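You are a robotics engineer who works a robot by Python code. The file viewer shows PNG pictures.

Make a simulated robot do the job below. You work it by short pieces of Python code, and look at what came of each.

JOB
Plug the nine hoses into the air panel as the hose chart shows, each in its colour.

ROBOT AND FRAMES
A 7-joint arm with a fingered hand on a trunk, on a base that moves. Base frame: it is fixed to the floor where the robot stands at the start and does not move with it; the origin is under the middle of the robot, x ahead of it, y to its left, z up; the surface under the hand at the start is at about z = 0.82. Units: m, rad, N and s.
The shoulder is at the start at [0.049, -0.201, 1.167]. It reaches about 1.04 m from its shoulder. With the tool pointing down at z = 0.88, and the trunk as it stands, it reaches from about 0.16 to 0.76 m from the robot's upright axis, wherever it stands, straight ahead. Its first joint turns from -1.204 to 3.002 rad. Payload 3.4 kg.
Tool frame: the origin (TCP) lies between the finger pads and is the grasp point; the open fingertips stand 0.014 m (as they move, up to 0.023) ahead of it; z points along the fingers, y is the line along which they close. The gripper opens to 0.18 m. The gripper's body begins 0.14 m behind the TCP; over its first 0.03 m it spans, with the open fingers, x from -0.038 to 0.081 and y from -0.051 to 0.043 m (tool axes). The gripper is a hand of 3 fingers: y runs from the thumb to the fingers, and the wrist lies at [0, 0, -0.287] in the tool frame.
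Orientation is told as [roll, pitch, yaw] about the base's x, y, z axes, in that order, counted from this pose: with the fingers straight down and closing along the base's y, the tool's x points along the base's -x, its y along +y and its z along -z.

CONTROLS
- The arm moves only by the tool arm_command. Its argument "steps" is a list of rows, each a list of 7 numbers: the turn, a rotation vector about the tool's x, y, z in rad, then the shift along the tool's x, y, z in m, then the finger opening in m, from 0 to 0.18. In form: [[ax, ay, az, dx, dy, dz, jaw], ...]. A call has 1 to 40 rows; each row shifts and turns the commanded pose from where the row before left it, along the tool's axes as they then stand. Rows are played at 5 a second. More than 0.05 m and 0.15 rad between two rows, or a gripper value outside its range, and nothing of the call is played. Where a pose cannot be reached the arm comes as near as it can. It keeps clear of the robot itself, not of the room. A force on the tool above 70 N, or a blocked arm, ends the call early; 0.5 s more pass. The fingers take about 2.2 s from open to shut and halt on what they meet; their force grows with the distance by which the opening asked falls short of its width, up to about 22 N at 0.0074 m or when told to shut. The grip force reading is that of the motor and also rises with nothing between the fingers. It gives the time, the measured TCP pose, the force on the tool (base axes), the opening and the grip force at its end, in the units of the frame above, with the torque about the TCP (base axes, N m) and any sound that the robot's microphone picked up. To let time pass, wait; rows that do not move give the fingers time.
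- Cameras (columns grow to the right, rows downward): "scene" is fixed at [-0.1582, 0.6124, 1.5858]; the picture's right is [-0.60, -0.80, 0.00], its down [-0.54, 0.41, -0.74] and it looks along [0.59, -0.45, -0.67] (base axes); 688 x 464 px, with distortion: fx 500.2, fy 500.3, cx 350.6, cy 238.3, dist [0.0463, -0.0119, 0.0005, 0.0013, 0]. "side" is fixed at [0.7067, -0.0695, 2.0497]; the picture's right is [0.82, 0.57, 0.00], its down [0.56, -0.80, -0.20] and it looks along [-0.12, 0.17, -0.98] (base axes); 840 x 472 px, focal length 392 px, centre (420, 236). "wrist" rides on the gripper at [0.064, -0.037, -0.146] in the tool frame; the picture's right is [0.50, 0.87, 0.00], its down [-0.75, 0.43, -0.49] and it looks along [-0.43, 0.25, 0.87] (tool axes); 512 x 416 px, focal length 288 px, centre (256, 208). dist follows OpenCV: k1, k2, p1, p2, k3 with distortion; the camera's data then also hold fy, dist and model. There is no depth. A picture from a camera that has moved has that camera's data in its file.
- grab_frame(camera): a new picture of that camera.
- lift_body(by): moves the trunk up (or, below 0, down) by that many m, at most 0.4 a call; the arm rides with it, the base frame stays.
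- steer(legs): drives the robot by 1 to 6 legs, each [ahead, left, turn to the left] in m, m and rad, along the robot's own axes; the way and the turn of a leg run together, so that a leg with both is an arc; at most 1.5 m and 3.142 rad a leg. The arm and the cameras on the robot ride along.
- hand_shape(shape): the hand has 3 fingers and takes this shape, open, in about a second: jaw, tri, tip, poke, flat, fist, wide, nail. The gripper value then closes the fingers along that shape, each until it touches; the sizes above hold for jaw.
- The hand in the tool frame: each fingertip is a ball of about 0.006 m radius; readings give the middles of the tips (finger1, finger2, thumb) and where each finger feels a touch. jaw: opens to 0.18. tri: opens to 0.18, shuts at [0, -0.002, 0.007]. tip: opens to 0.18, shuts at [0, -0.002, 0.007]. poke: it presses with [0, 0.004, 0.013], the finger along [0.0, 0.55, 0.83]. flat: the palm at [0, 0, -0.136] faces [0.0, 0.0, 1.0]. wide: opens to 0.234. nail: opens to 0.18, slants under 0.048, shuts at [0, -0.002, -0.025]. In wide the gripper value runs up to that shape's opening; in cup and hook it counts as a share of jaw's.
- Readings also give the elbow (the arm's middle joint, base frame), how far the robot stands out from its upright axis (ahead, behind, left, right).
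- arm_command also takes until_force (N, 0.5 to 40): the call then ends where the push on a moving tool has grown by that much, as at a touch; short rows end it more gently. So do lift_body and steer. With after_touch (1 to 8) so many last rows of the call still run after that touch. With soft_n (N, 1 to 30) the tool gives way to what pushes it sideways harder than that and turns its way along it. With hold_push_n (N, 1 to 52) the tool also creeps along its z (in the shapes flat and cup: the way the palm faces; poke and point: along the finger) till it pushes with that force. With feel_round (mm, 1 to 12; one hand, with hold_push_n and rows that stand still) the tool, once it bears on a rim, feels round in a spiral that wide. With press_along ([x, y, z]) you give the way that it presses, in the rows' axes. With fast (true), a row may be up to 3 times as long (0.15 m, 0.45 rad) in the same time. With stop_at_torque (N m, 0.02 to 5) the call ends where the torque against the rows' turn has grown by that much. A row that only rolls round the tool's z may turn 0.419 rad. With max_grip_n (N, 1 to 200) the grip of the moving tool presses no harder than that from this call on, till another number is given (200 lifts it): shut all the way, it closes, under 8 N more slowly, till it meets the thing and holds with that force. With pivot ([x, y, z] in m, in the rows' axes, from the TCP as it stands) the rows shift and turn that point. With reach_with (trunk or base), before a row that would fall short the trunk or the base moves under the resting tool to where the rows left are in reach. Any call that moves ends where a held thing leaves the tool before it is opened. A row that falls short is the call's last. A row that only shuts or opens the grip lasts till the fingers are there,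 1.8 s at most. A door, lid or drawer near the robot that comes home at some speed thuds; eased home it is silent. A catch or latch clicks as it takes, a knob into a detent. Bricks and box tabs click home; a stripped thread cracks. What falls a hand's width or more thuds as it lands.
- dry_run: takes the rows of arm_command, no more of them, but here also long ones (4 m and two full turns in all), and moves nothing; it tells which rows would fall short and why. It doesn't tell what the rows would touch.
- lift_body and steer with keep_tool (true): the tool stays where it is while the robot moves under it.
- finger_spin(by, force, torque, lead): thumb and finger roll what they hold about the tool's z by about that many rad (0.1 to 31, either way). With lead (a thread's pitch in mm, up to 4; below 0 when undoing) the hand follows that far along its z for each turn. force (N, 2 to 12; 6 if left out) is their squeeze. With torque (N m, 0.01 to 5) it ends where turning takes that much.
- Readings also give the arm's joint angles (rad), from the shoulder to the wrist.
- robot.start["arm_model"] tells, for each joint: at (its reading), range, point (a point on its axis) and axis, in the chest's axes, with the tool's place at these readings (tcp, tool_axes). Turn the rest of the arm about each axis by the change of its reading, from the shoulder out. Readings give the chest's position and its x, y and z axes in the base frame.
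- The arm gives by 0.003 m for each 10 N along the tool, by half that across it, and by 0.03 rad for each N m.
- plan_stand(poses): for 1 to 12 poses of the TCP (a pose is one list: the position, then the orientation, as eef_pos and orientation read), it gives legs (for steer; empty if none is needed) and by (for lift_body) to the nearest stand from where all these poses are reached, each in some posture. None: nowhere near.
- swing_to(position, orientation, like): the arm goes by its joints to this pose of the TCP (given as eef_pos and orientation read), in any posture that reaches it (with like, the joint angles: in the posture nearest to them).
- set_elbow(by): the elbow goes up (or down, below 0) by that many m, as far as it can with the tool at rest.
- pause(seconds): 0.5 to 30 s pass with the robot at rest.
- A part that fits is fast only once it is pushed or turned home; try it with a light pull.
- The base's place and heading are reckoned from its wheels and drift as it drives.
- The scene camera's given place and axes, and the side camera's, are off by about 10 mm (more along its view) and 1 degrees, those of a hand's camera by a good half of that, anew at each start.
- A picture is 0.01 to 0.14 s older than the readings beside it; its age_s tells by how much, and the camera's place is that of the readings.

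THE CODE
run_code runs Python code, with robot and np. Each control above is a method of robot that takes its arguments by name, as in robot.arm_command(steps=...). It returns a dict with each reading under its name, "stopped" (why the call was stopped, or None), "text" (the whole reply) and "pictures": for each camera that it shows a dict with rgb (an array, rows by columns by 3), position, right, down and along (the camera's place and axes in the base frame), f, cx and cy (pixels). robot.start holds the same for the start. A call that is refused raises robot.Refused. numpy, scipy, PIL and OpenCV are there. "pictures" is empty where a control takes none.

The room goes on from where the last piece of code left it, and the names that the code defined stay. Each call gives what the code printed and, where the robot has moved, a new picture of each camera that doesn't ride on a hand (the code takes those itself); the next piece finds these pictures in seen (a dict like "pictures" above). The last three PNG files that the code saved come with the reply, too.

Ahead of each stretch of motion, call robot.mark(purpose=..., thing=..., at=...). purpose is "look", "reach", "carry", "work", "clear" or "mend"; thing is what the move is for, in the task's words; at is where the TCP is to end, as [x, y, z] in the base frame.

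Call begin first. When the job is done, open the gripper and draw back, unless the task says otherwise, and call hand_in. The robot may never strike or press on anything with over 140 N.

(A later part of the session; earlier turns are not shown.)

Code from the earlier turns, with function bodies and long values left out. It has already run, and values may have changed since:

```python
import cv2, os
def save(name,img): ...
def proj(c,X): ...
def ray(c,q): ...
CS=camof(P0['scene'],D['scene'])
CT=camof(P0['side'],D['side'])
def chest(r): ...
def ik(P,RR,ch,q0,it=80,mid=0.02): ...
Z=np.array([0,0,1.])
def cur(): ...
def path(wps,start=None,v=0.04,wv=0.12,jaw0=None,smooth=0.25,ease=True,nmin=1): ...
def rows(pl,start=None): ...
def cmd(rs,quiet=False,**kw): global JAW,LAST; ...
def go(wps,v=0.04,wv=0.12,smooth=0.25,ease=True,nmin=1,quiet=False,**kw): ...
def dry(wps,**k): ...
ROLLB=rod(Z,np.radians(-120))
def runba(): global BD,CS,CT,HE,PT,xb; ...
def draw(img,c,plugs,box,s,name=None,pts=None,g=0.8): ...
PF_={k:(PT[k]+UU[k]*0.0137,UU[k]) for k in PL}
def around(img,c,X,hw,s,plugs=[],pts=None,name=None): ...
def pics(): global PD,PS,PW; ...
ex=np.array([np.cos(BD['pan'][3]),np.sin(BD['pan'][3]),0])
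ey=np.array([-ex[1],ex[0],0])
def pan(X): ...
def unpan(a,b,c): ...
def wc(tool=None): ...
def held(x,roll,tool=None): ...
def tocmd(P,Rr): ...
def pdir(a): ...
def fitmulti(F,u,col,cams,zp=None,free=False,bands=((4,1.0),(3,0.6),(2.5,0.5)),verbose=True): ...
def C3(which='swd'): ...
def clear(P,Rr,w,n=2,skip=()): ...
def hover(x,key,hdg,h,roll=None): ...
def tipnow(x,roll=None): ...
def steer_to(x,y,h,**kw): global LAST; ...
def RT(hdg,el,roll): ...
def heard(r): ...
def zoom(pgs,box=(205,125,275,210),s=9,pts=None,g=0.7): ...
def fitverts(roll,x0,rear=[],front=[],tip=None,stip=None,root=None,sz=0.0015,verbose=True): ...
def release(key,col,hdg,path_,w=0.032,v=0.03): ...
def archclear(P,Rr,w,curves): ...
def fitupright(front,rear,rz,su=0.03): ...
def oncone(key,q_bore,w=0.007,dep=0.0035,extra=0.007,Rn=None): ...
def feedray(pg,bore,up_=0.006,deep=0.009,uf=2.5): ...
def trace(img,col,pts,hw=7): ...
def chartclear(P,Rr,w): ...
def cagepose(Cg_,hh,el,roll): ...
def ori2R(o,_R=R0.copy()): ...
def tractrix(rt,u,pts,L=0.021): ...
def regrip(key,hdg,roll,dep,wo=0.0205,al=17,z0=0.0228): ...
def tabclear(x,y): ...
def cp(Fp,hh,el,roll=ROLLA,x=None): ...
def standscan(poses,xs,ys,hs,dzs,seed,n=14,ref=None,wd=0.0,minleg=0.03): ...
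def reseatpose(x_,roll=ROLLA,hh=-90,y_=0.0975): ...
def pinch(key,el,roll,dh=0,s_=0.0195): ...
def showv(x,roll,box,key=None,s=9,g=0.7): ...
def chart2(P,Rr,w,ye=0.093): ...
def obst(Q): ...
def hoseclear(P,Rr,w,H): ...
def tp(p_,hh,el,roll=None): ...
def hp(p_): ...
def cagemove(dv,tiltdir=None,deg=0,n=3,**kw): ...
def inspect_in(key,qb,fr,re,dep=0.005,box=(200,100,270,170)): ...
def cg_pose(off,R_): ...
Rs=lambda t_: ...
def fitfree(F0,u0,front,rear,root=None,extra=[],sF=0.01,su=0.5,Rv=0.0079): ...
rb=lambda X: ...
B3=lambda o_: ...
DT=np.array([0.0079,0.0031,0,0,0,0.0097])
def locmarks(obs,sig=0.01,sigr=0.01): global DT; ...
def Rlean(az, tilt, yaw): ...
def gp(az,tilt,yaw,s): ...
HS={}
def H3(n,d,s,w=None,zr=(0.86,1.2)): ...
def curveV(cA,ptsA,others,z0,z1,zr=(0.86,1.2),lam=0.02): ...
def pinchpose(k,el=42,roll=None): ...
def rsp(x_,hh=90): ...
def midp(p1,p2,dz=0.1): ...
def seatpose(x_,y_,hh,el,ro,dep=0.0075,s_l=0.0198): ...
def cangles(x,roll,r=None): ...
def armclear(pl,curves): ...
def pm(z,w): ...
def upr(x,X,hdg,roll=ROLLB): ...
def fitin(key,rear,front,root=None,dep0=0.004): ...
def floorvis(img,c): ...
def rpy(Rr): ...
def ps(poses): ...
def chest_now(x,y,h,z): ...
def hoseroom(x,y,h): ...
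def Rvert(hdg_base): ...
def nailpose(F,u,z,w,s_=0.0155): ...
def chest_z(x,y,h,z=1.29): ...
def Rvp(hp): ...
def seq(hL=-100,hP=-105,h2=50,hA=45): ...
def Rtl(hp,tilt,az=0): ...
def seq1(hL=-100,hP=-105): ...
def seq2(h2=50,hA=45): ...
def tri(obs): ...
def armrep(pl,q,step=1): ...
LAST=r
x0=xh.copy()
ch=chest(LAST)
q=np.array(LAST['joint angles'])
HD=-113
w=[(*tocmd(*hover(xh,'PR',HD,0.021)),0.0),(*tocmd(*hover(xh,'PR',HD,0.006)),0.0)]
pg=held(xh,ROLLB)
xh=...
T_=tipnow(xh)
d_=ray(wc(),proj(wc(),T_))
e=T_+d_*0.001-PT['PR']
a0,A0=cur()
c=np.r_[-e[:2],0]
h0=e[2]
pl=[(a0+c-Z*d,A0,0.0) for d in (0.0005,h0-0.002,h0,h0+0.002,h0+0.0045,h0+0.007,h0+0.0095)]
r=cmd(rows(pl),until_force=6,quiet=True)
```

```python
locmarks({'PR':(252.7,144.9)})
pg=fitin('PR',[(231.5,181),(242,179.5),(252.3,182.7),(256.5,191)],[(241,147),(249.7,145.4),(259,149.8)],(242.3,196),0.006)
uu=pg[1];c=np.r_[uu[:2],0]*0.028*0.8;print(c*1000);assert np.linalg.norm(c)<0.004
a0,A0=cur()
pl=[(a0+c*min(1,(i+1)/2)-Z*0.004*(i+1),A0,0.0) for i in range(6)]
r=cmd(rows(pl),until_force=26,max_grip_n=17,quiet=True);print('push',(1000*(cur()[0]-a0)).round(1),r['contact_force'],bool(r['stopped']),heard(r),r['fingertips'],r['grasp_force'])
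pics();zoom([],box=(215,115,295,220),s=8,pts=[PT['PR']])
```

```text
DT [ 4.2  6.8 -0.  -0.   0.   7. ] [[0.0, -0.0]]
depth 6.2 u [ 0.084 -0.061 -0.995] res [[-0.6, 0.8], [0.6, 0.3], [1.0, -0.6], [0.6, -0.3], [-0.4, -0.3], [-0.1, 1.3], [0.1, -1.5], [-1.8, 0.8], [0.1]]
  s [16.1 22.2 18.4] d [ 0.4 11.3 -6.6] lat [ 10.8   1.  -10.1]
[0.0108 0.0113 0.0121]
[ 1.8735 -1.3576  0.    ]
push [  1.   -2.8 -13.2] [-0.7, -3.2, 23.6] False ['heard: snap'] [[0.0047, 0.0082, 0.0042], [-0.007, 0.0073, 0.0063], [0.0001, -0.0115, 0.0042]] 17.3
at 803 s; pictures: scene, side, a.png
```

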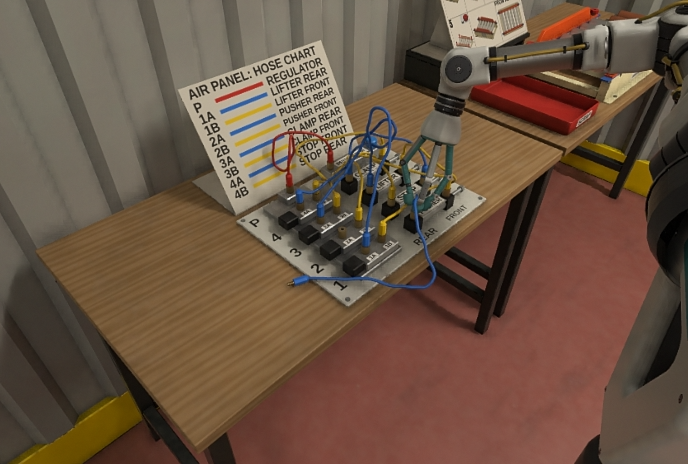

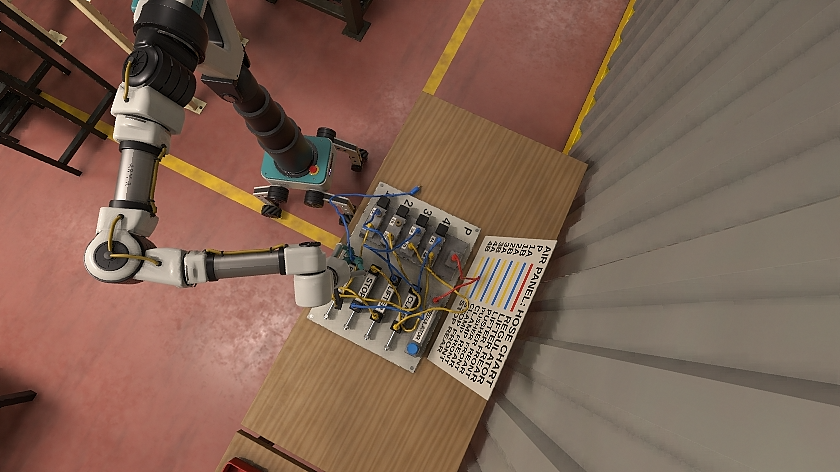

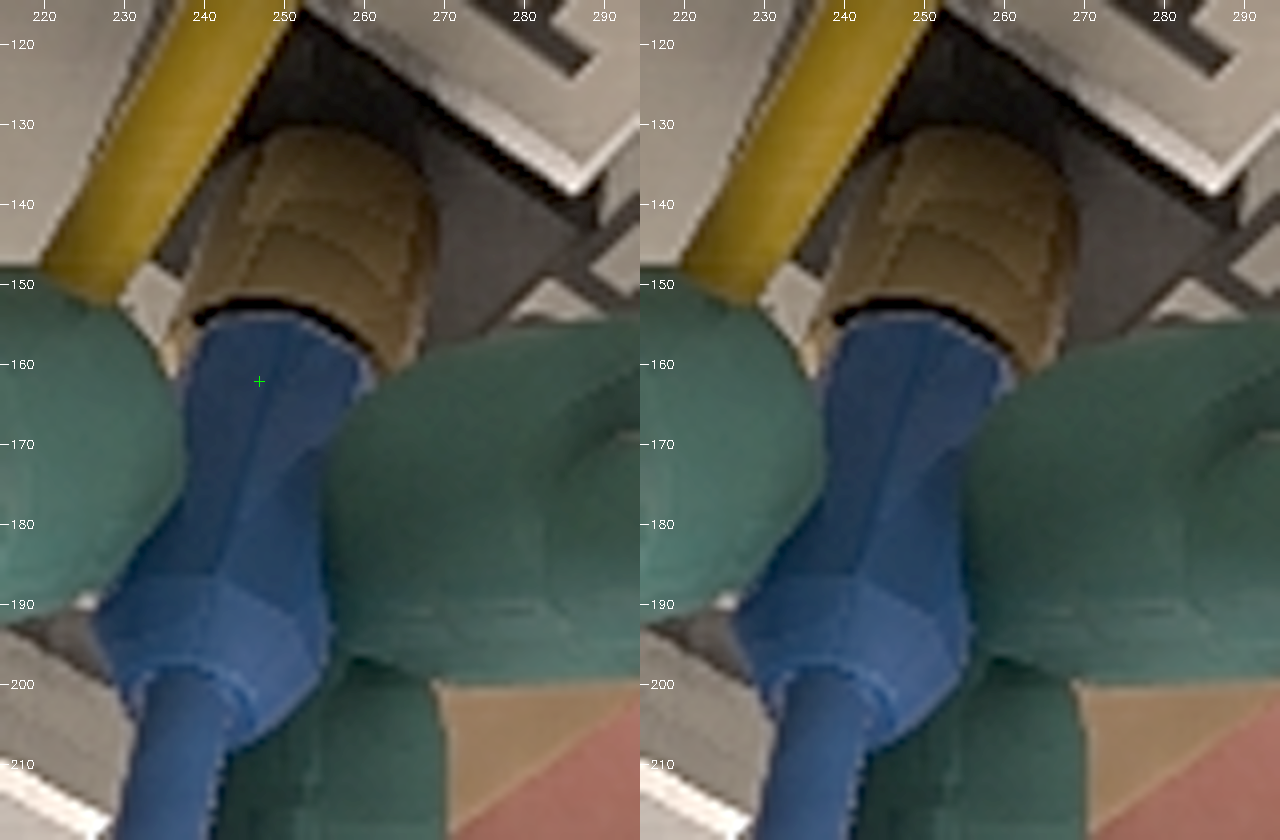

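```python
a0,A0=cur();Rv_=tocmd(a0,RT(-150,98,ROLLB))[1]
pth=[(Z*0.045-ex*0.016-ey*0.008,A0),(unpan(-0.06,-0.19,1.02)-a0,Rv_)]
w=[(a0+Z*0.025+pdir(-150)*0.006,A0,0.03)]+[(a0+p_,R_,0.03) for p_,R_ in pth]
r=dry(w,v=0.03);assert 'every row' in r['text']
pl=path(w,v=0.03);print(armclear(pl,[HS['1A'],HS['3A']]),[archclear(p+DT[:3],R,0.03,HS)[:2] for p,R,j in pl])
release('PR','B',-150,pth,w=0.03,v=0.03)
pgs=[(PT[k],-Z) for k in ('PR','1B')]
save('a.png',np.hstack([around(PS['rgb'],CS,PT['PR']+Z*0.01,30,12,pgs),around(PS['rgb'],CS,PT['PR']+Z*0.01,30,12)]))
save('b.png',np.hstack([around(PS['rgb'],CS,unpan(-0.03,0.03,0.86),90,5),around(PD['rgb'],CT,unpan(-0.03,0.03,0.86),75,6)]))
print(LAST['joint angles'])
```

```text
10 every row is in reach
fingertips at the last pose, as now bent (base frame): [[0.384, -0.07, 1.005], [0.39, -0.059, 1.004], [0.405, -0.073, 1.005]]
[(0.22, 0.134), (0.24, 0.146), (0.33, 0.157), (0.49, 0.161), (0.43, 0.166), (0.37, 0.172), (0.31, 0.178), (0.26, 0.184), (0.23, 0.188), (0.21, 0.19)] [(-0.004, '1B'), (0.016, '1B'), (0.037, '1B'), (0.049, '1B'), (0.061, '1B'), (0.064, '1B'), (0.07, '1B'), (0.077, '1B'), (0.082, '1B'), (0.084, '1A')]
eased [1.0, -0.3, 1.8] []
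[-0.7, -0.1, -0.7] None []
[2.021, 1.831, -1.901, 2.332, 1.504, -1.581, -1.772]
at 808 s; pictures: scene, side, a.png, b.png
```

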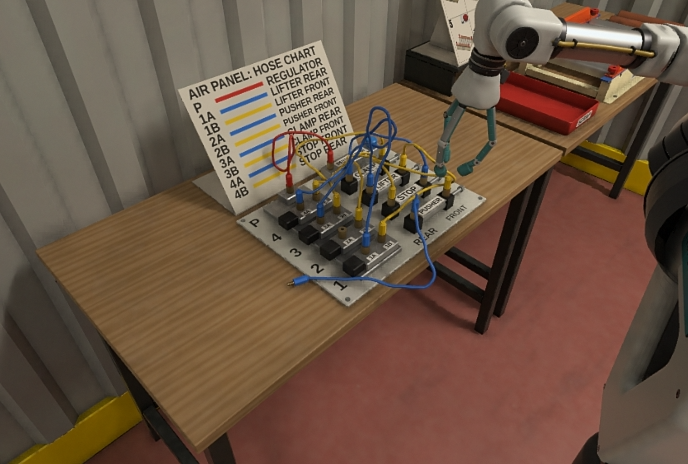

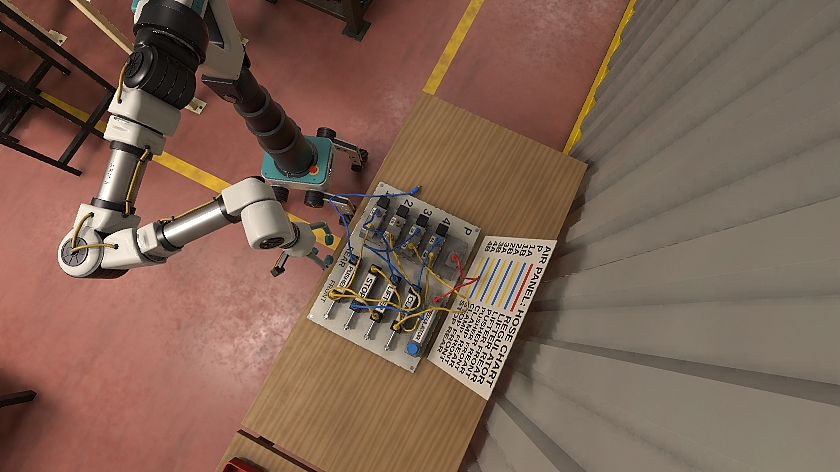

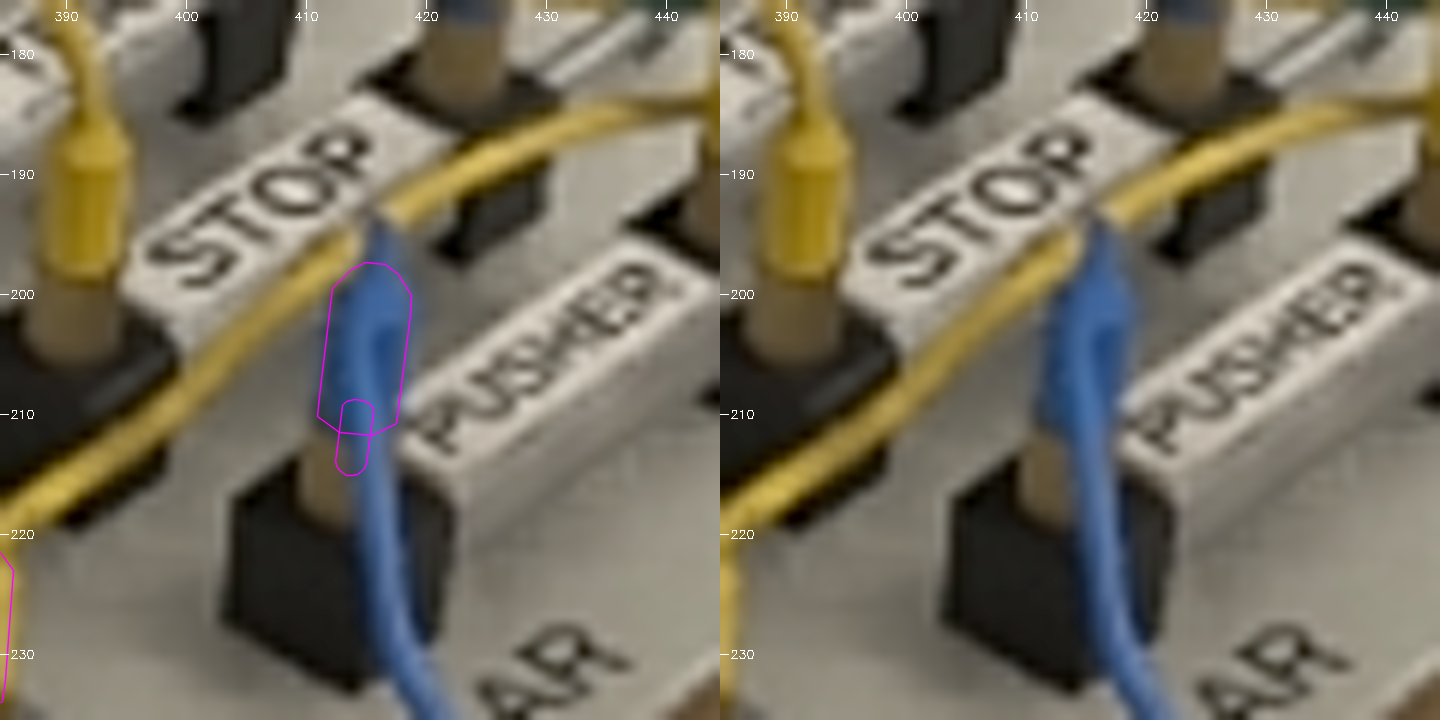

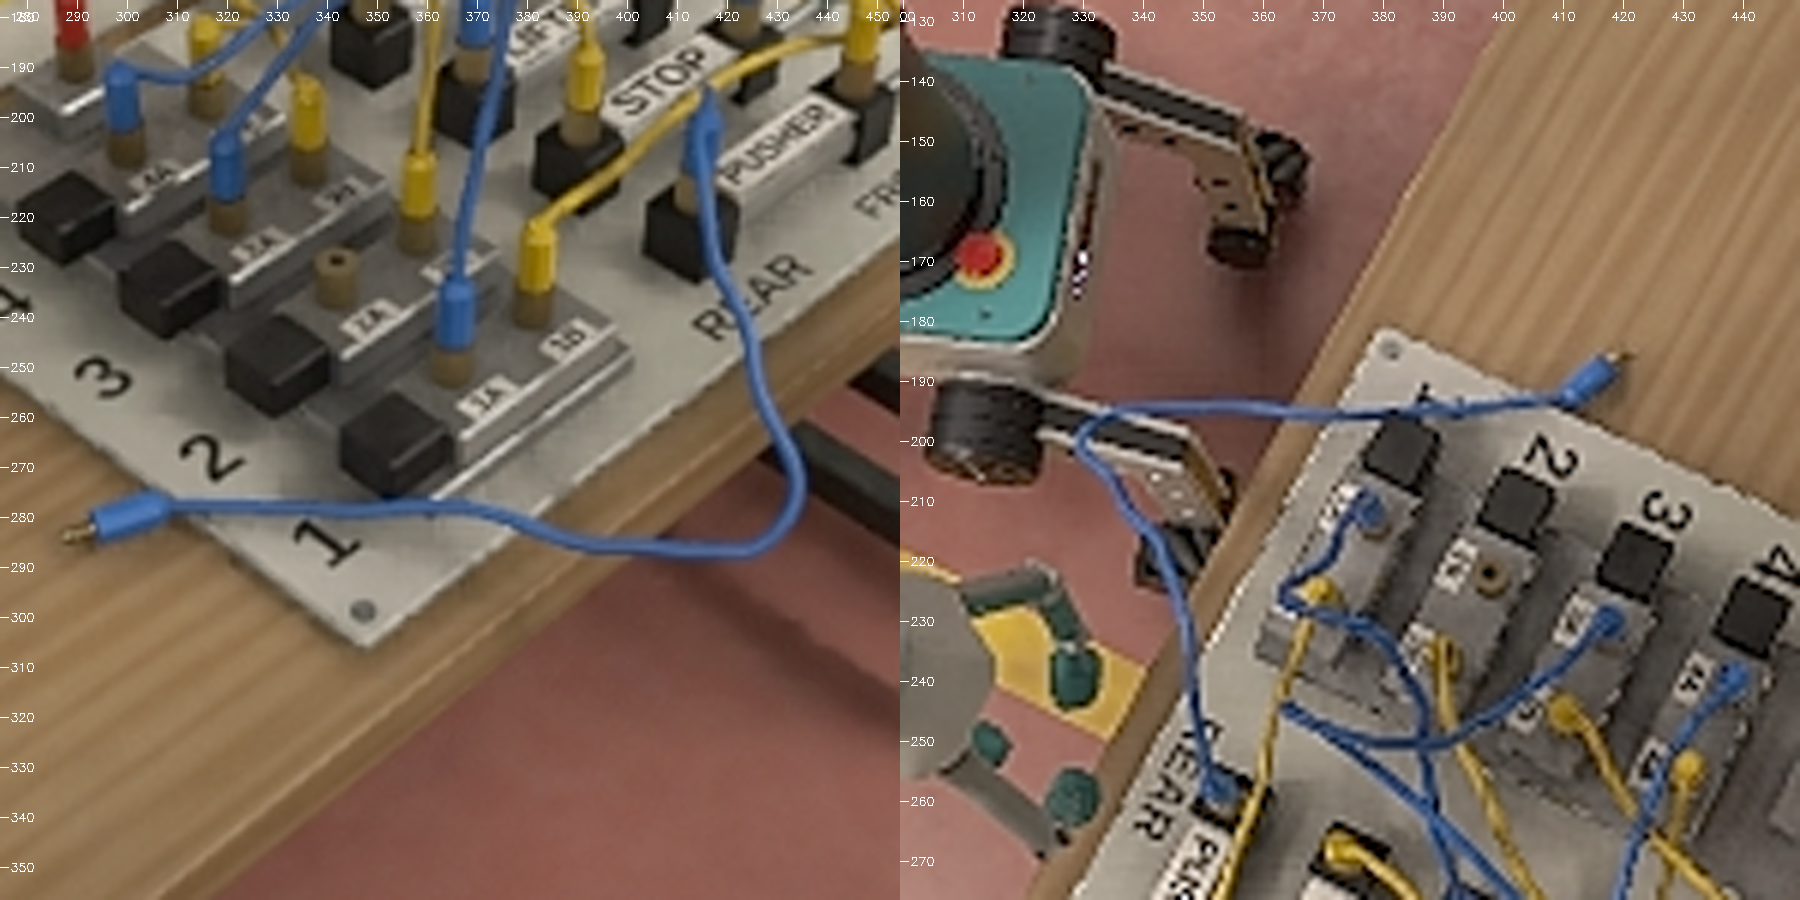

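```python
Fq,e1=tri([(CS,(294.5,282.3)),(CT,(417.5,187.5))]);Rq,e2=tri([(CS,(308.5,277.8)),(CT,(410,193.3))]);print(pan(Fq),pan(Rq),e1,e2)
u=(Fq-Rq)/np.linalg.norm(Fq-Rq)
F,u=fitmulti(Fq,u,'B',C3('sd'),free=True,bands=((4,1.0),(3,0.6),(2.5,0.5)));PF_['B1b']=(F,u)
sc=[(308.5,277.8),(320,278),(334,278.5),(348,278.3),(362,277.8),(374,279.7),(386,284.5),(400,286.3),(414,287.5),(426,286),(433,280),(434,271),(428,260),(425,247),(421,232),(417,222),(415.5,208),(415.8,197)]
sd=[(410,193.3),(400,194),(385,195),(370,195),(355,194.3),(340,194.3),(333,196),(330,200),(332,206),(338,213),(344,220),(347,230),(348.5,243),(351,254),(353,257)]
HB=curveV(CS,sc,[(CT,sd)],0.83,0.92,zr=(0.82,1.05));print(pan(HB).round(3))
save('a.png',np.hstack([around(PS['rgb'],CS,F,24,15,[(F,u)]),around(PD['rgb'],CT,F,24,15,[(F,u)])]))
```

```text
[0.0642 0.1425 0.8285] [0.0518 0.1141 0.8299] [0.5, 0.3] [0.2, 0.1]
F [0.0644 0.1419 0.8292] hdg(panel) 68.0 pitch -2.5 rms [('s', 134, 0.13), ('d', 85, 0.16)]
[[ 0.051  0.114  0.83 ]
 [ 0.031  0.1    0.834]
 [ 0.007  0.084  0.839]
 [-0.018  0.068  0.846]
 [-0.042  0.053  0.854]
 [-0.064  0.042  0.857]
 [-0.088  0.032  0.854]
 [-0.113  0.019  0.858]
 [-0.137  0.006  0.863]
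 [-0.153 -0.01   0.868]
 [-0.154 -0.029  0.871]
 [-0.151 -0.033  0.891]
 [-0.123 -0.05   0.89 ]
 [-0.108 -0.057  0.91 ]
 [-0.087 -0.066  0.931]
 [-0.07  -0.074  0.942]
 [-0.033 -0.116  0.933]
 [-0.004 -0.155  0.925]]
at 808 s; pictures: a.png
```

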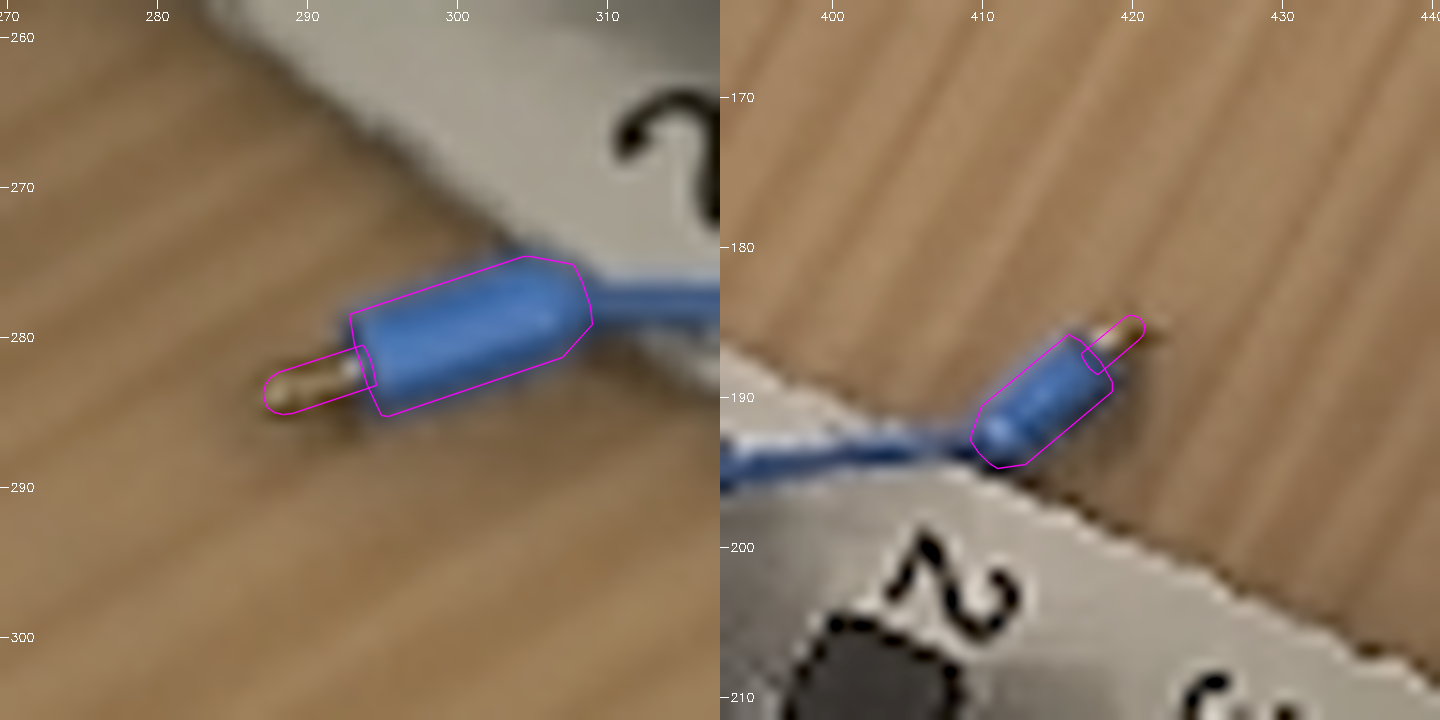

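```python
Hc=unpan(-0.088,0.032,0.854);Rc=Rlean(90,8,177)
def cagepose(X,Rr,w,up=0.008): return tocmd(X+Rr[:,1]*(w/2+0.006)/4+Rr[:,2]*(up-0.007),Rr)
Pc,Rcc=cagepose(Hc,Rc,0.03)
w=[(tocmd(unpan(-0.095,-0.03,1.0),Rc)[0],tocmd(a0,Rlean(100,6,185))[1],0.032),(Pc+Z*0.045,Rcc,0.032)]
r=dry(w,v=0.035);pl=path(w,v=0.035)
print([archclear(p+DT[:3],R,0.032,{**HS,'B1':HB})[:2] for p,R,j in pl],archclear(Pc+DT[:3],Rcc,0.032,{**HS,'B1':HB}),clear(Pc+DT[:3],Rcc,0.032,2))
Wh=[(unpan(-0.07,0.06,0.97),Rlean(90,10,177)),(unpan(-0.10,0.07,1.04),Rlean(80,16,175)),(unpan(-0.17,0.06,1.01),Rlean(80,22,172)),(unpan(-0.195,0.02,0.86),Rlean(90,24,170)),(unpan(-0.185,-0.03,0.72),Rlean(110,20,170))]
ch=chest(LAST);q=armrep(pl+path([(Pc,Rcc,0.03)]+[(*tocmd(*W),0) for W in Wh],start=w[-1][:2],v=0.03),np.array(LAST['joint angles']),3)
```

```text
10 every row is in reach
fingertips at the last pose, as now bent (base frame): [[0.304, 0.137, 0.89], [0.335, 0.159, 0.888], [0.338, 0.121, 0.894]]
[(0.077, '1A'), (0.066, 'B1'), (0.053, 'B1'), (0.05, 'B1'), (0.042, 'B1'), (0.039, 'B1'), (0.041, 'B1'), (0.045, 'B1'), (0.033, 'B1'), (0.027, 'B1')] (0.01, 'B1', 48) [(14.4, 'table', 'f2', 0), (20.2, 'plate', 'f2', 0)]
[-0.06 -0.17  1.02] el [-0.39 -0.4   1.27] wr [-0.1  -0.19  1.3 ] [ 1.88  1.78 -1.81  2.35  1.5  -1.54 -1.67] 0.17 0.181
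[-0.09 -0.08  1.01] el [-0.31 -0.37  1.29] wr [-0.1  -0.06  1.29] [ 1.75  1.53 -1.77  2.47  1.48 -1.59 -1.04] 0.04 0.163
[-0.1  -0.01  0.95] el [-0.22 -0.31  1.31] wr [-0.1   0.03  1.24] [ 1.78  1.24 -1.99  2.44  1.41 -1.49 -0.59] 0.07 0.156
[-0.1   0.03  0.9 ] el [-0.18 -0.27  1.29] wr [-0.1   0.07  1.18] [ 1.61  1.1  -1.98  2.36  1.31 -1.44 -0.42] 0.16 0.136
[-0.09  0.03  0.87] el [-0.17 -0.26  1.27] wr [-0.09  0.08  1.16] [ 1.54  1.07 -1.97  2.32  1.26 -1.42 -0.42] 0.2 0.125
[-0.08  0.05  0.96] el [-0.16 -0.25  1.33] wr [-0.08  0.1   1.24] [ 1.82  1.01 -2.01  2.32  1.51 -1.49 -0.42] 0.19 0.163
[-0.11  0.06  1.03] el [-0.15 -0.21  1.41] wr [-0.09  0.14  1.31] [ 2.09  0.87 -2.07  2.33  1.82 -1.56 -0.33] 0.18 0.232
[-0.18  0.05  1.  ] el [-0.14 -0.19  1.4 ] wr [-0.16  0.16  1.26] [ 2.01  0.81 -2.09  2.49  1.77 -1.56 -0.06] 0.03 0.23
[-0.19  0.03  0.91] el [-0.13 -0.2   1.31] wr [-0.18  0.14  1.18] [ 1.71  0.86 -2.11  2.51  1.44 -1.61  0.06] -1 0.176
[-0.2   0.    0.83] el [-0.15 -0.23  1.22] wr [-0.2   0.11  1.09] [ 1.37  0.93 -2.1   2.47  1.06 -1.65  0.07] 0.04 0.154
[-0.19 -0.03  0.75] el [-0.2  -0.26  1.16] wr [-0.22  0.07  1.01] [ 1.04  1.03 -2.02  2.35  0.69 -1.57 -0.02] 0.16 0.171
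[-0.19 -0.04  0.72] el [-0.21 -0.27  1.15] wr [-0.22  0.06  0.99] [ 0.95  1.04 -1.99  2.3   0.6  -1.52 -0.04] 0.22 0.176
at 808 s; pictures: scene, side
```

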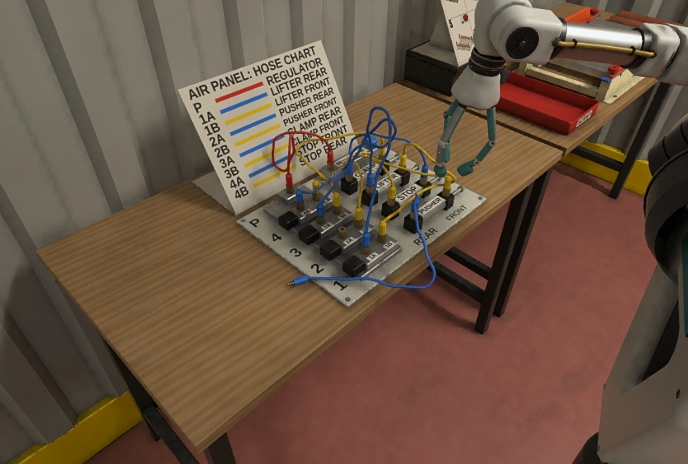

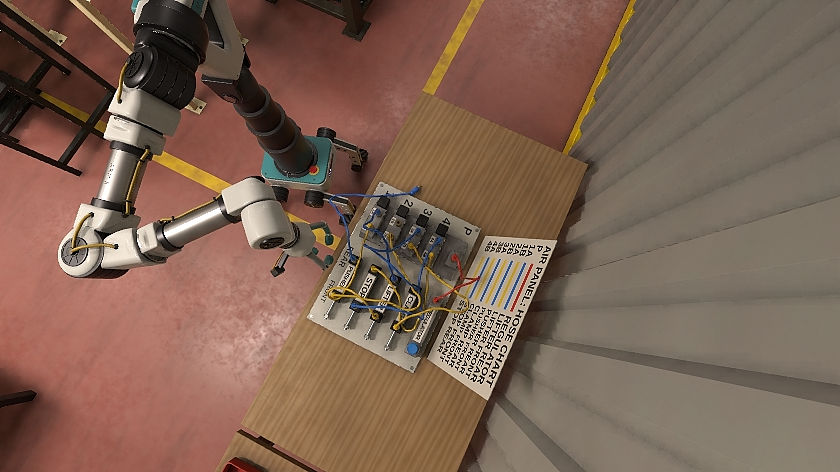

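```python
robot.mark(purpose='reach',thing='free leg of the last blue hose, to lead its plug away from the plate edge',at=[float(v) for v in Pc])
w=[(tocmd(unpan(-0.08,-0.03,1.0),Rc)[0],tocmd(a0,Rlean(80,6,185))[1],0.032),(Pc+Z*0.035,Rcc,0.032)]
r=dry(w,v=0.035);assert 'every row' in r['text']
r=go(w,v=0.035,quiet=True);print(r['joint angles'],r['contact_force'],(1000*(cur()[0]-w[-1][0])).round(1))
pics();draw(PW['rgb'],wc(),[PF_['B1b']],(0,0,512,416),2,'a.png',list(HB)+[PT['s1'],PT['2A']]);
```

```text
11 every row is in reach
fingertips at the last pose, as now bent (base frame): [[0.304, 0.137, 0.881], [0.335, 0.159, 0.878], [0.338, 0.121, 0.884]]
[1.646, 1.091, -2.068, 2.363, 1.269, -1.391, -0.393] [0.3, -0.3, -0.5] [ 0.6 -1.9  0.2]
at 811 s; pictures: scene, side, a.png
```

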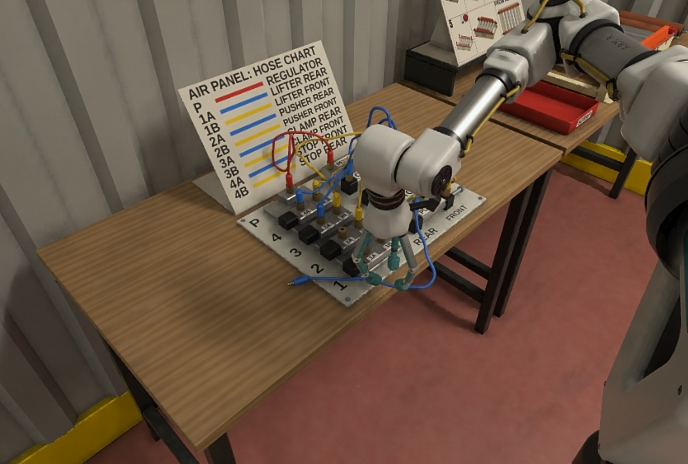

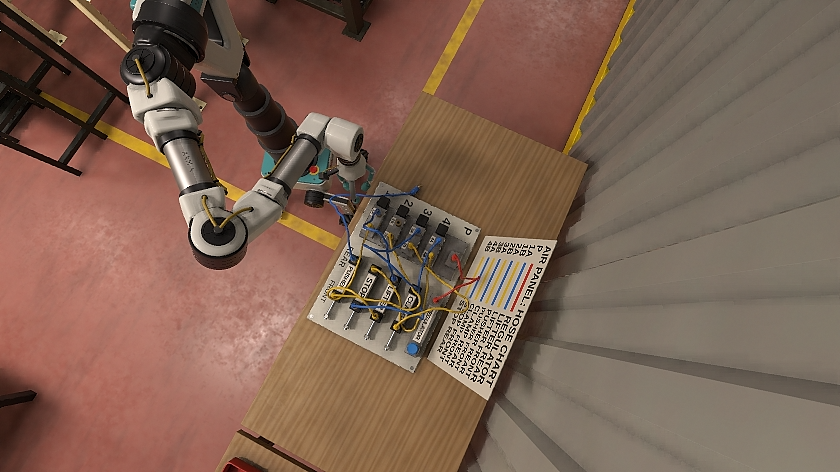

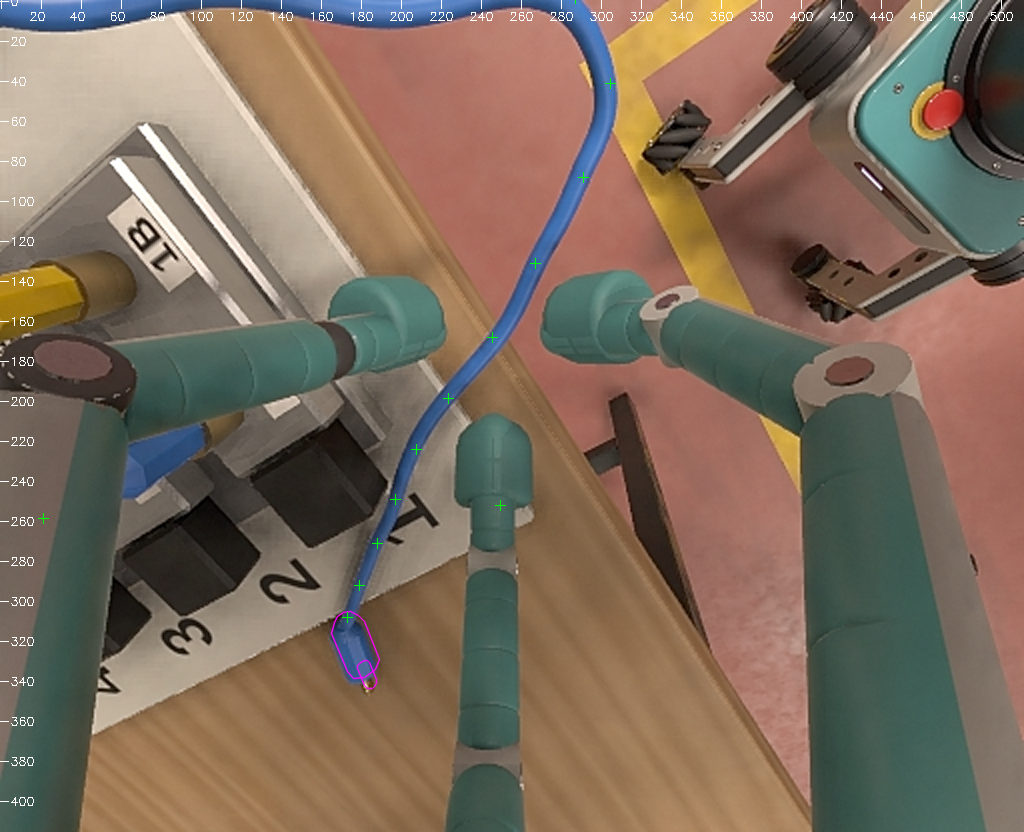

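```python
Pc2,_=cagepose(Hc,Rc,0.008,0.009)
r=cmd(rows(path([(Pc,Rcc,0.03)],v=0.012,ease=False)+[((Pc+Pc2)/2,Rcc,0.016),(Pc2,Rcc,0.004),(Pc2,Rcc,0.002)]),max_grip_n=5,quiet=True);print(r['gripper_width'],r['grasp_force'],r['contact_force'],r['fingertips'],[l for l in r['text'].split('\n') if 'touch' in l])
pics();im1=draw(PW['rgb'],wc(),[],(170,90,330,270),4)
robot.mark(purpose='carry',thing='free end of the last blue hose, to hang in front of the table',at=[float(v) for v in unpan(-0.185,-0.03,0.72)])
w=[(*tocmd(unpan(-0.065,0.055,0.96),Rlean(80,10,177)),0.002),(*tocmd(unpan(-0.085,0.07,1.05),Rlean(70,16,175)),0.002)]
r=dry(w,v=0.022);assert 'every row' in r['text']
r=go(w,v=0.022,until_force=None,quiet=True) if False else go(w,v=0.022,quiet=True);print(r['gripper_width'],r['grasp_force'],r['contact_force'],heard(r))
pics();save('a.png',np.hstack([im1,draw(PW['rgb'],wc(),[],(170,90,330,270),4)]))
save('b.png',np.hstack([around(PS['rgb'],CS,unpan(-0.03,0.03,0.93),100,4),around(PD['rgb'],CT,unpan(-0.03,0.03,0.93),100,4)]))
save('c.png',cv2.resize(PW['rgb'],None,fx=2,fy=2,interpolation=cv2.INTER_CUBIC))
```

```text
0.0 5.0 [-0.1, 0.6, 0.1] [[0.0084, 0.0054, 0.0089], [-0.0056, 0.0039, 0.0086], [0.0007, -0.0056, 0.0082]] []
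12 every row is in reach
fingertips at the last pose, as now bent (base frame): [[0.317, 0.174, 1.043], [0.327, 0.179, 1.04], [0.327, 0.171, 1.043]]
0.0 5.3 [0.0, -0.6, -1.1] []
at 818 s; pictures: scene, side, a.png, b.png, c.png
```

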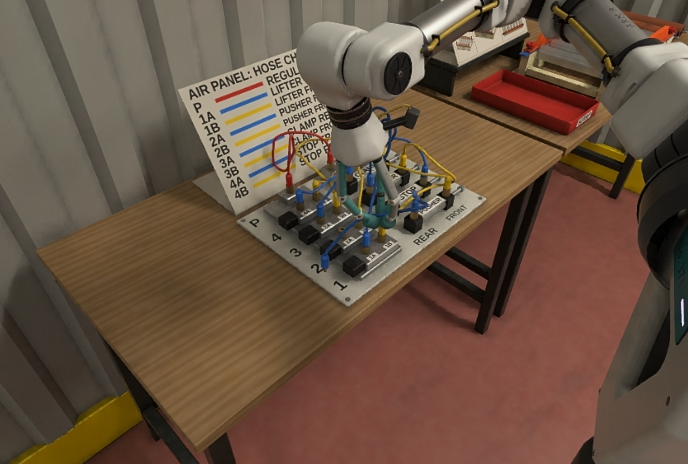

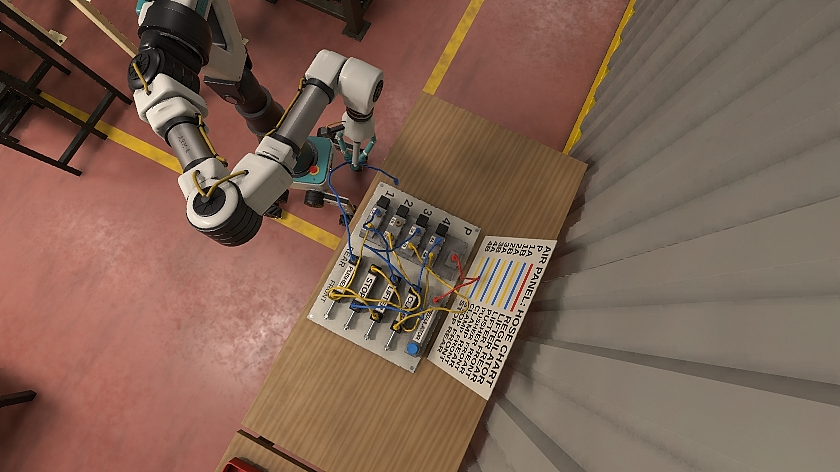

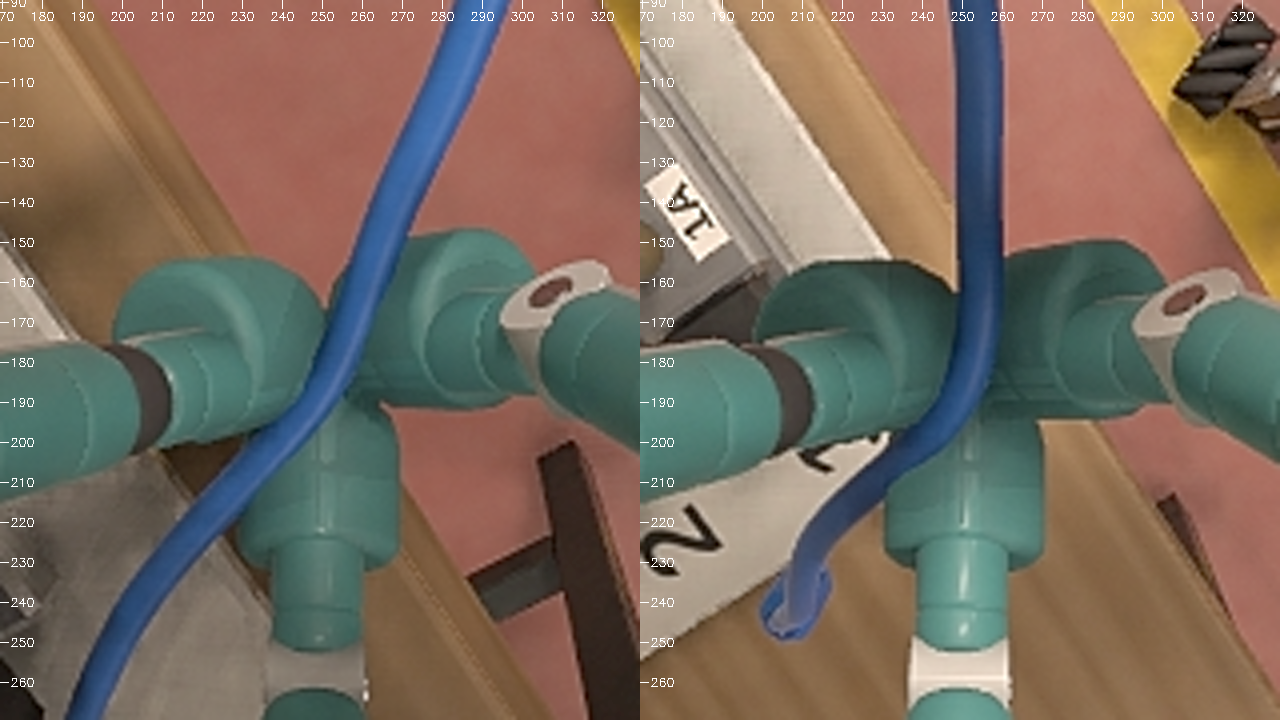

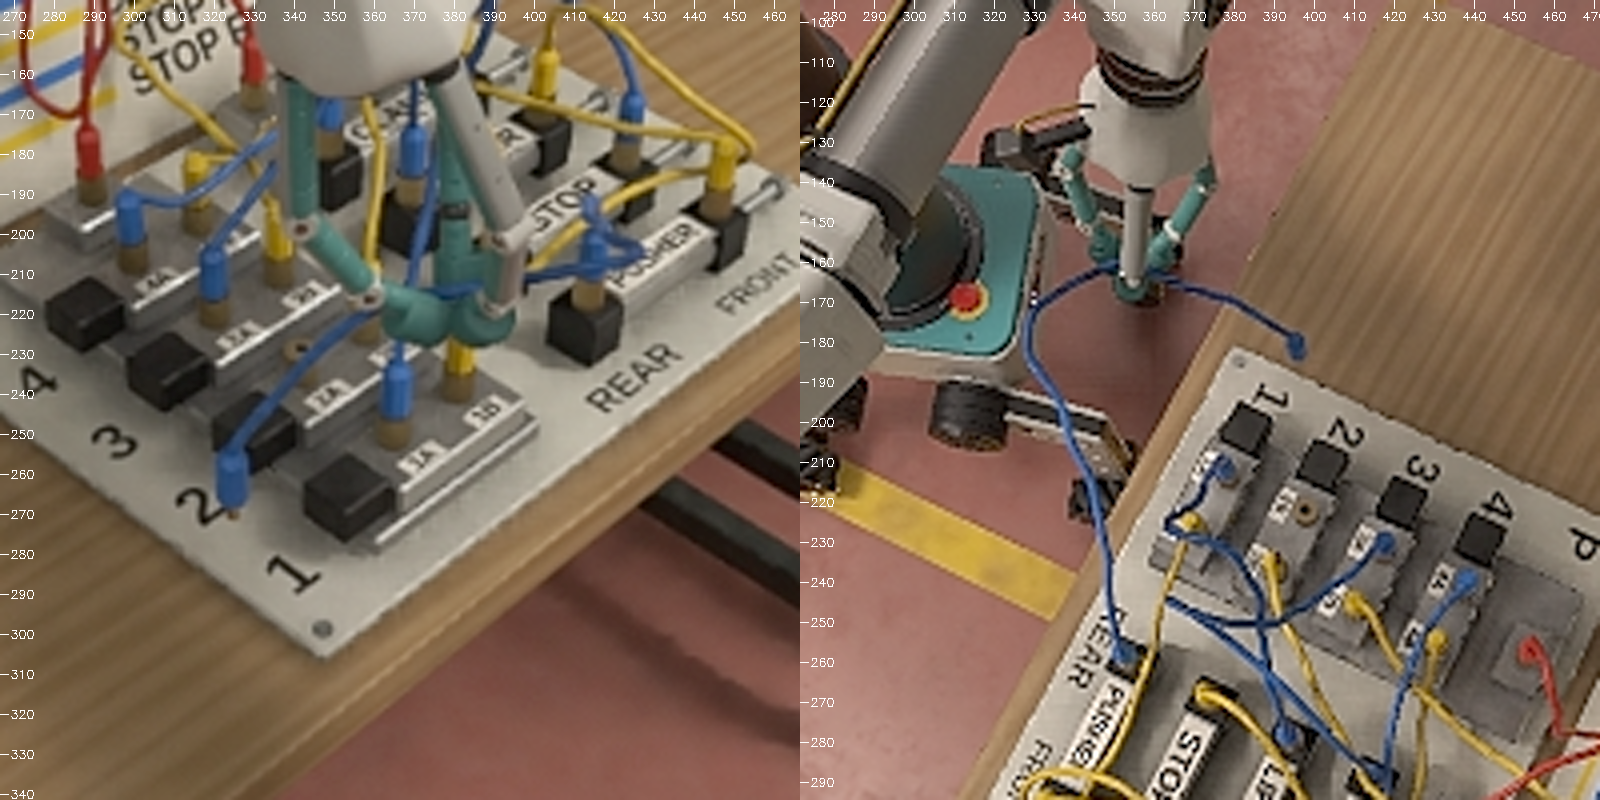

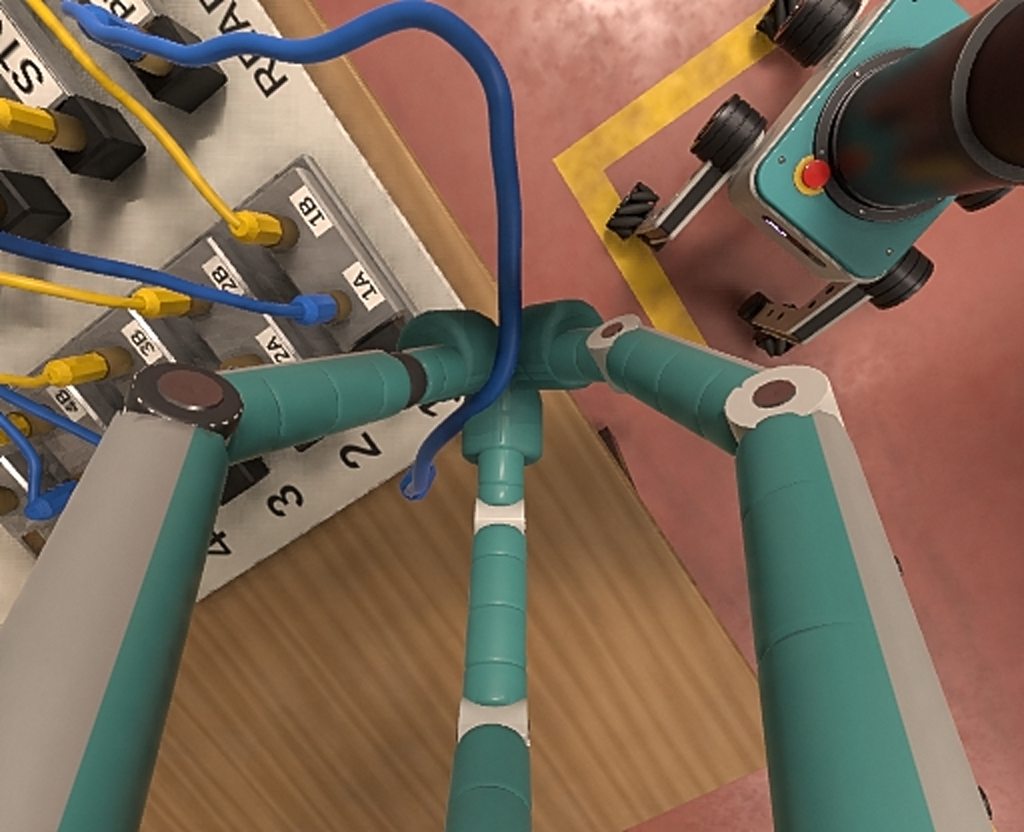

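```python
X,e=tri([(CS,(324.5,261)),(CT,(395.7,181))]);print(pan(X),e)
bx,by,bh=LAST['robot x, y, heading'];dB=-ex*0.125-ey*0.045
r=steer_to(bx+dB[0],by+dB[1],bh);print(pan(cur()[0]))
pics();save('b.png',np.hstack([around(PS['rgb'],CS,unpan(-0.12,0.0,0.93),100,4),around(PD['rgb'],CT,unpan(-0.12,0.0,0.93),100,4)]))
```

```text
[0.0072 0.1085 0.906 ] [0.2, 0.1]
t 819.5 p [0.2095, 0.1121, 1.0503] o [-0.194, 0.201, 0.563] F [0.9, -0.5, -0.6] T [0.02, 0.0, 0.02] w 0.0 g 5.2 stop None
  q [1.96, 0.927, -1.845, 2.253, 1.869, -1.714, -0.394] tips [[0.0051, 0.0039, 0.0069], [-0.0046, 0.0056, 0.0088], [-0.0003, -0.0023, 0.0078]]
base [-0.271, 0.1448, 0.476]
[-0.2141  0.0182  1.0503]
at 820 s; pictures: scene, side, b.png
```

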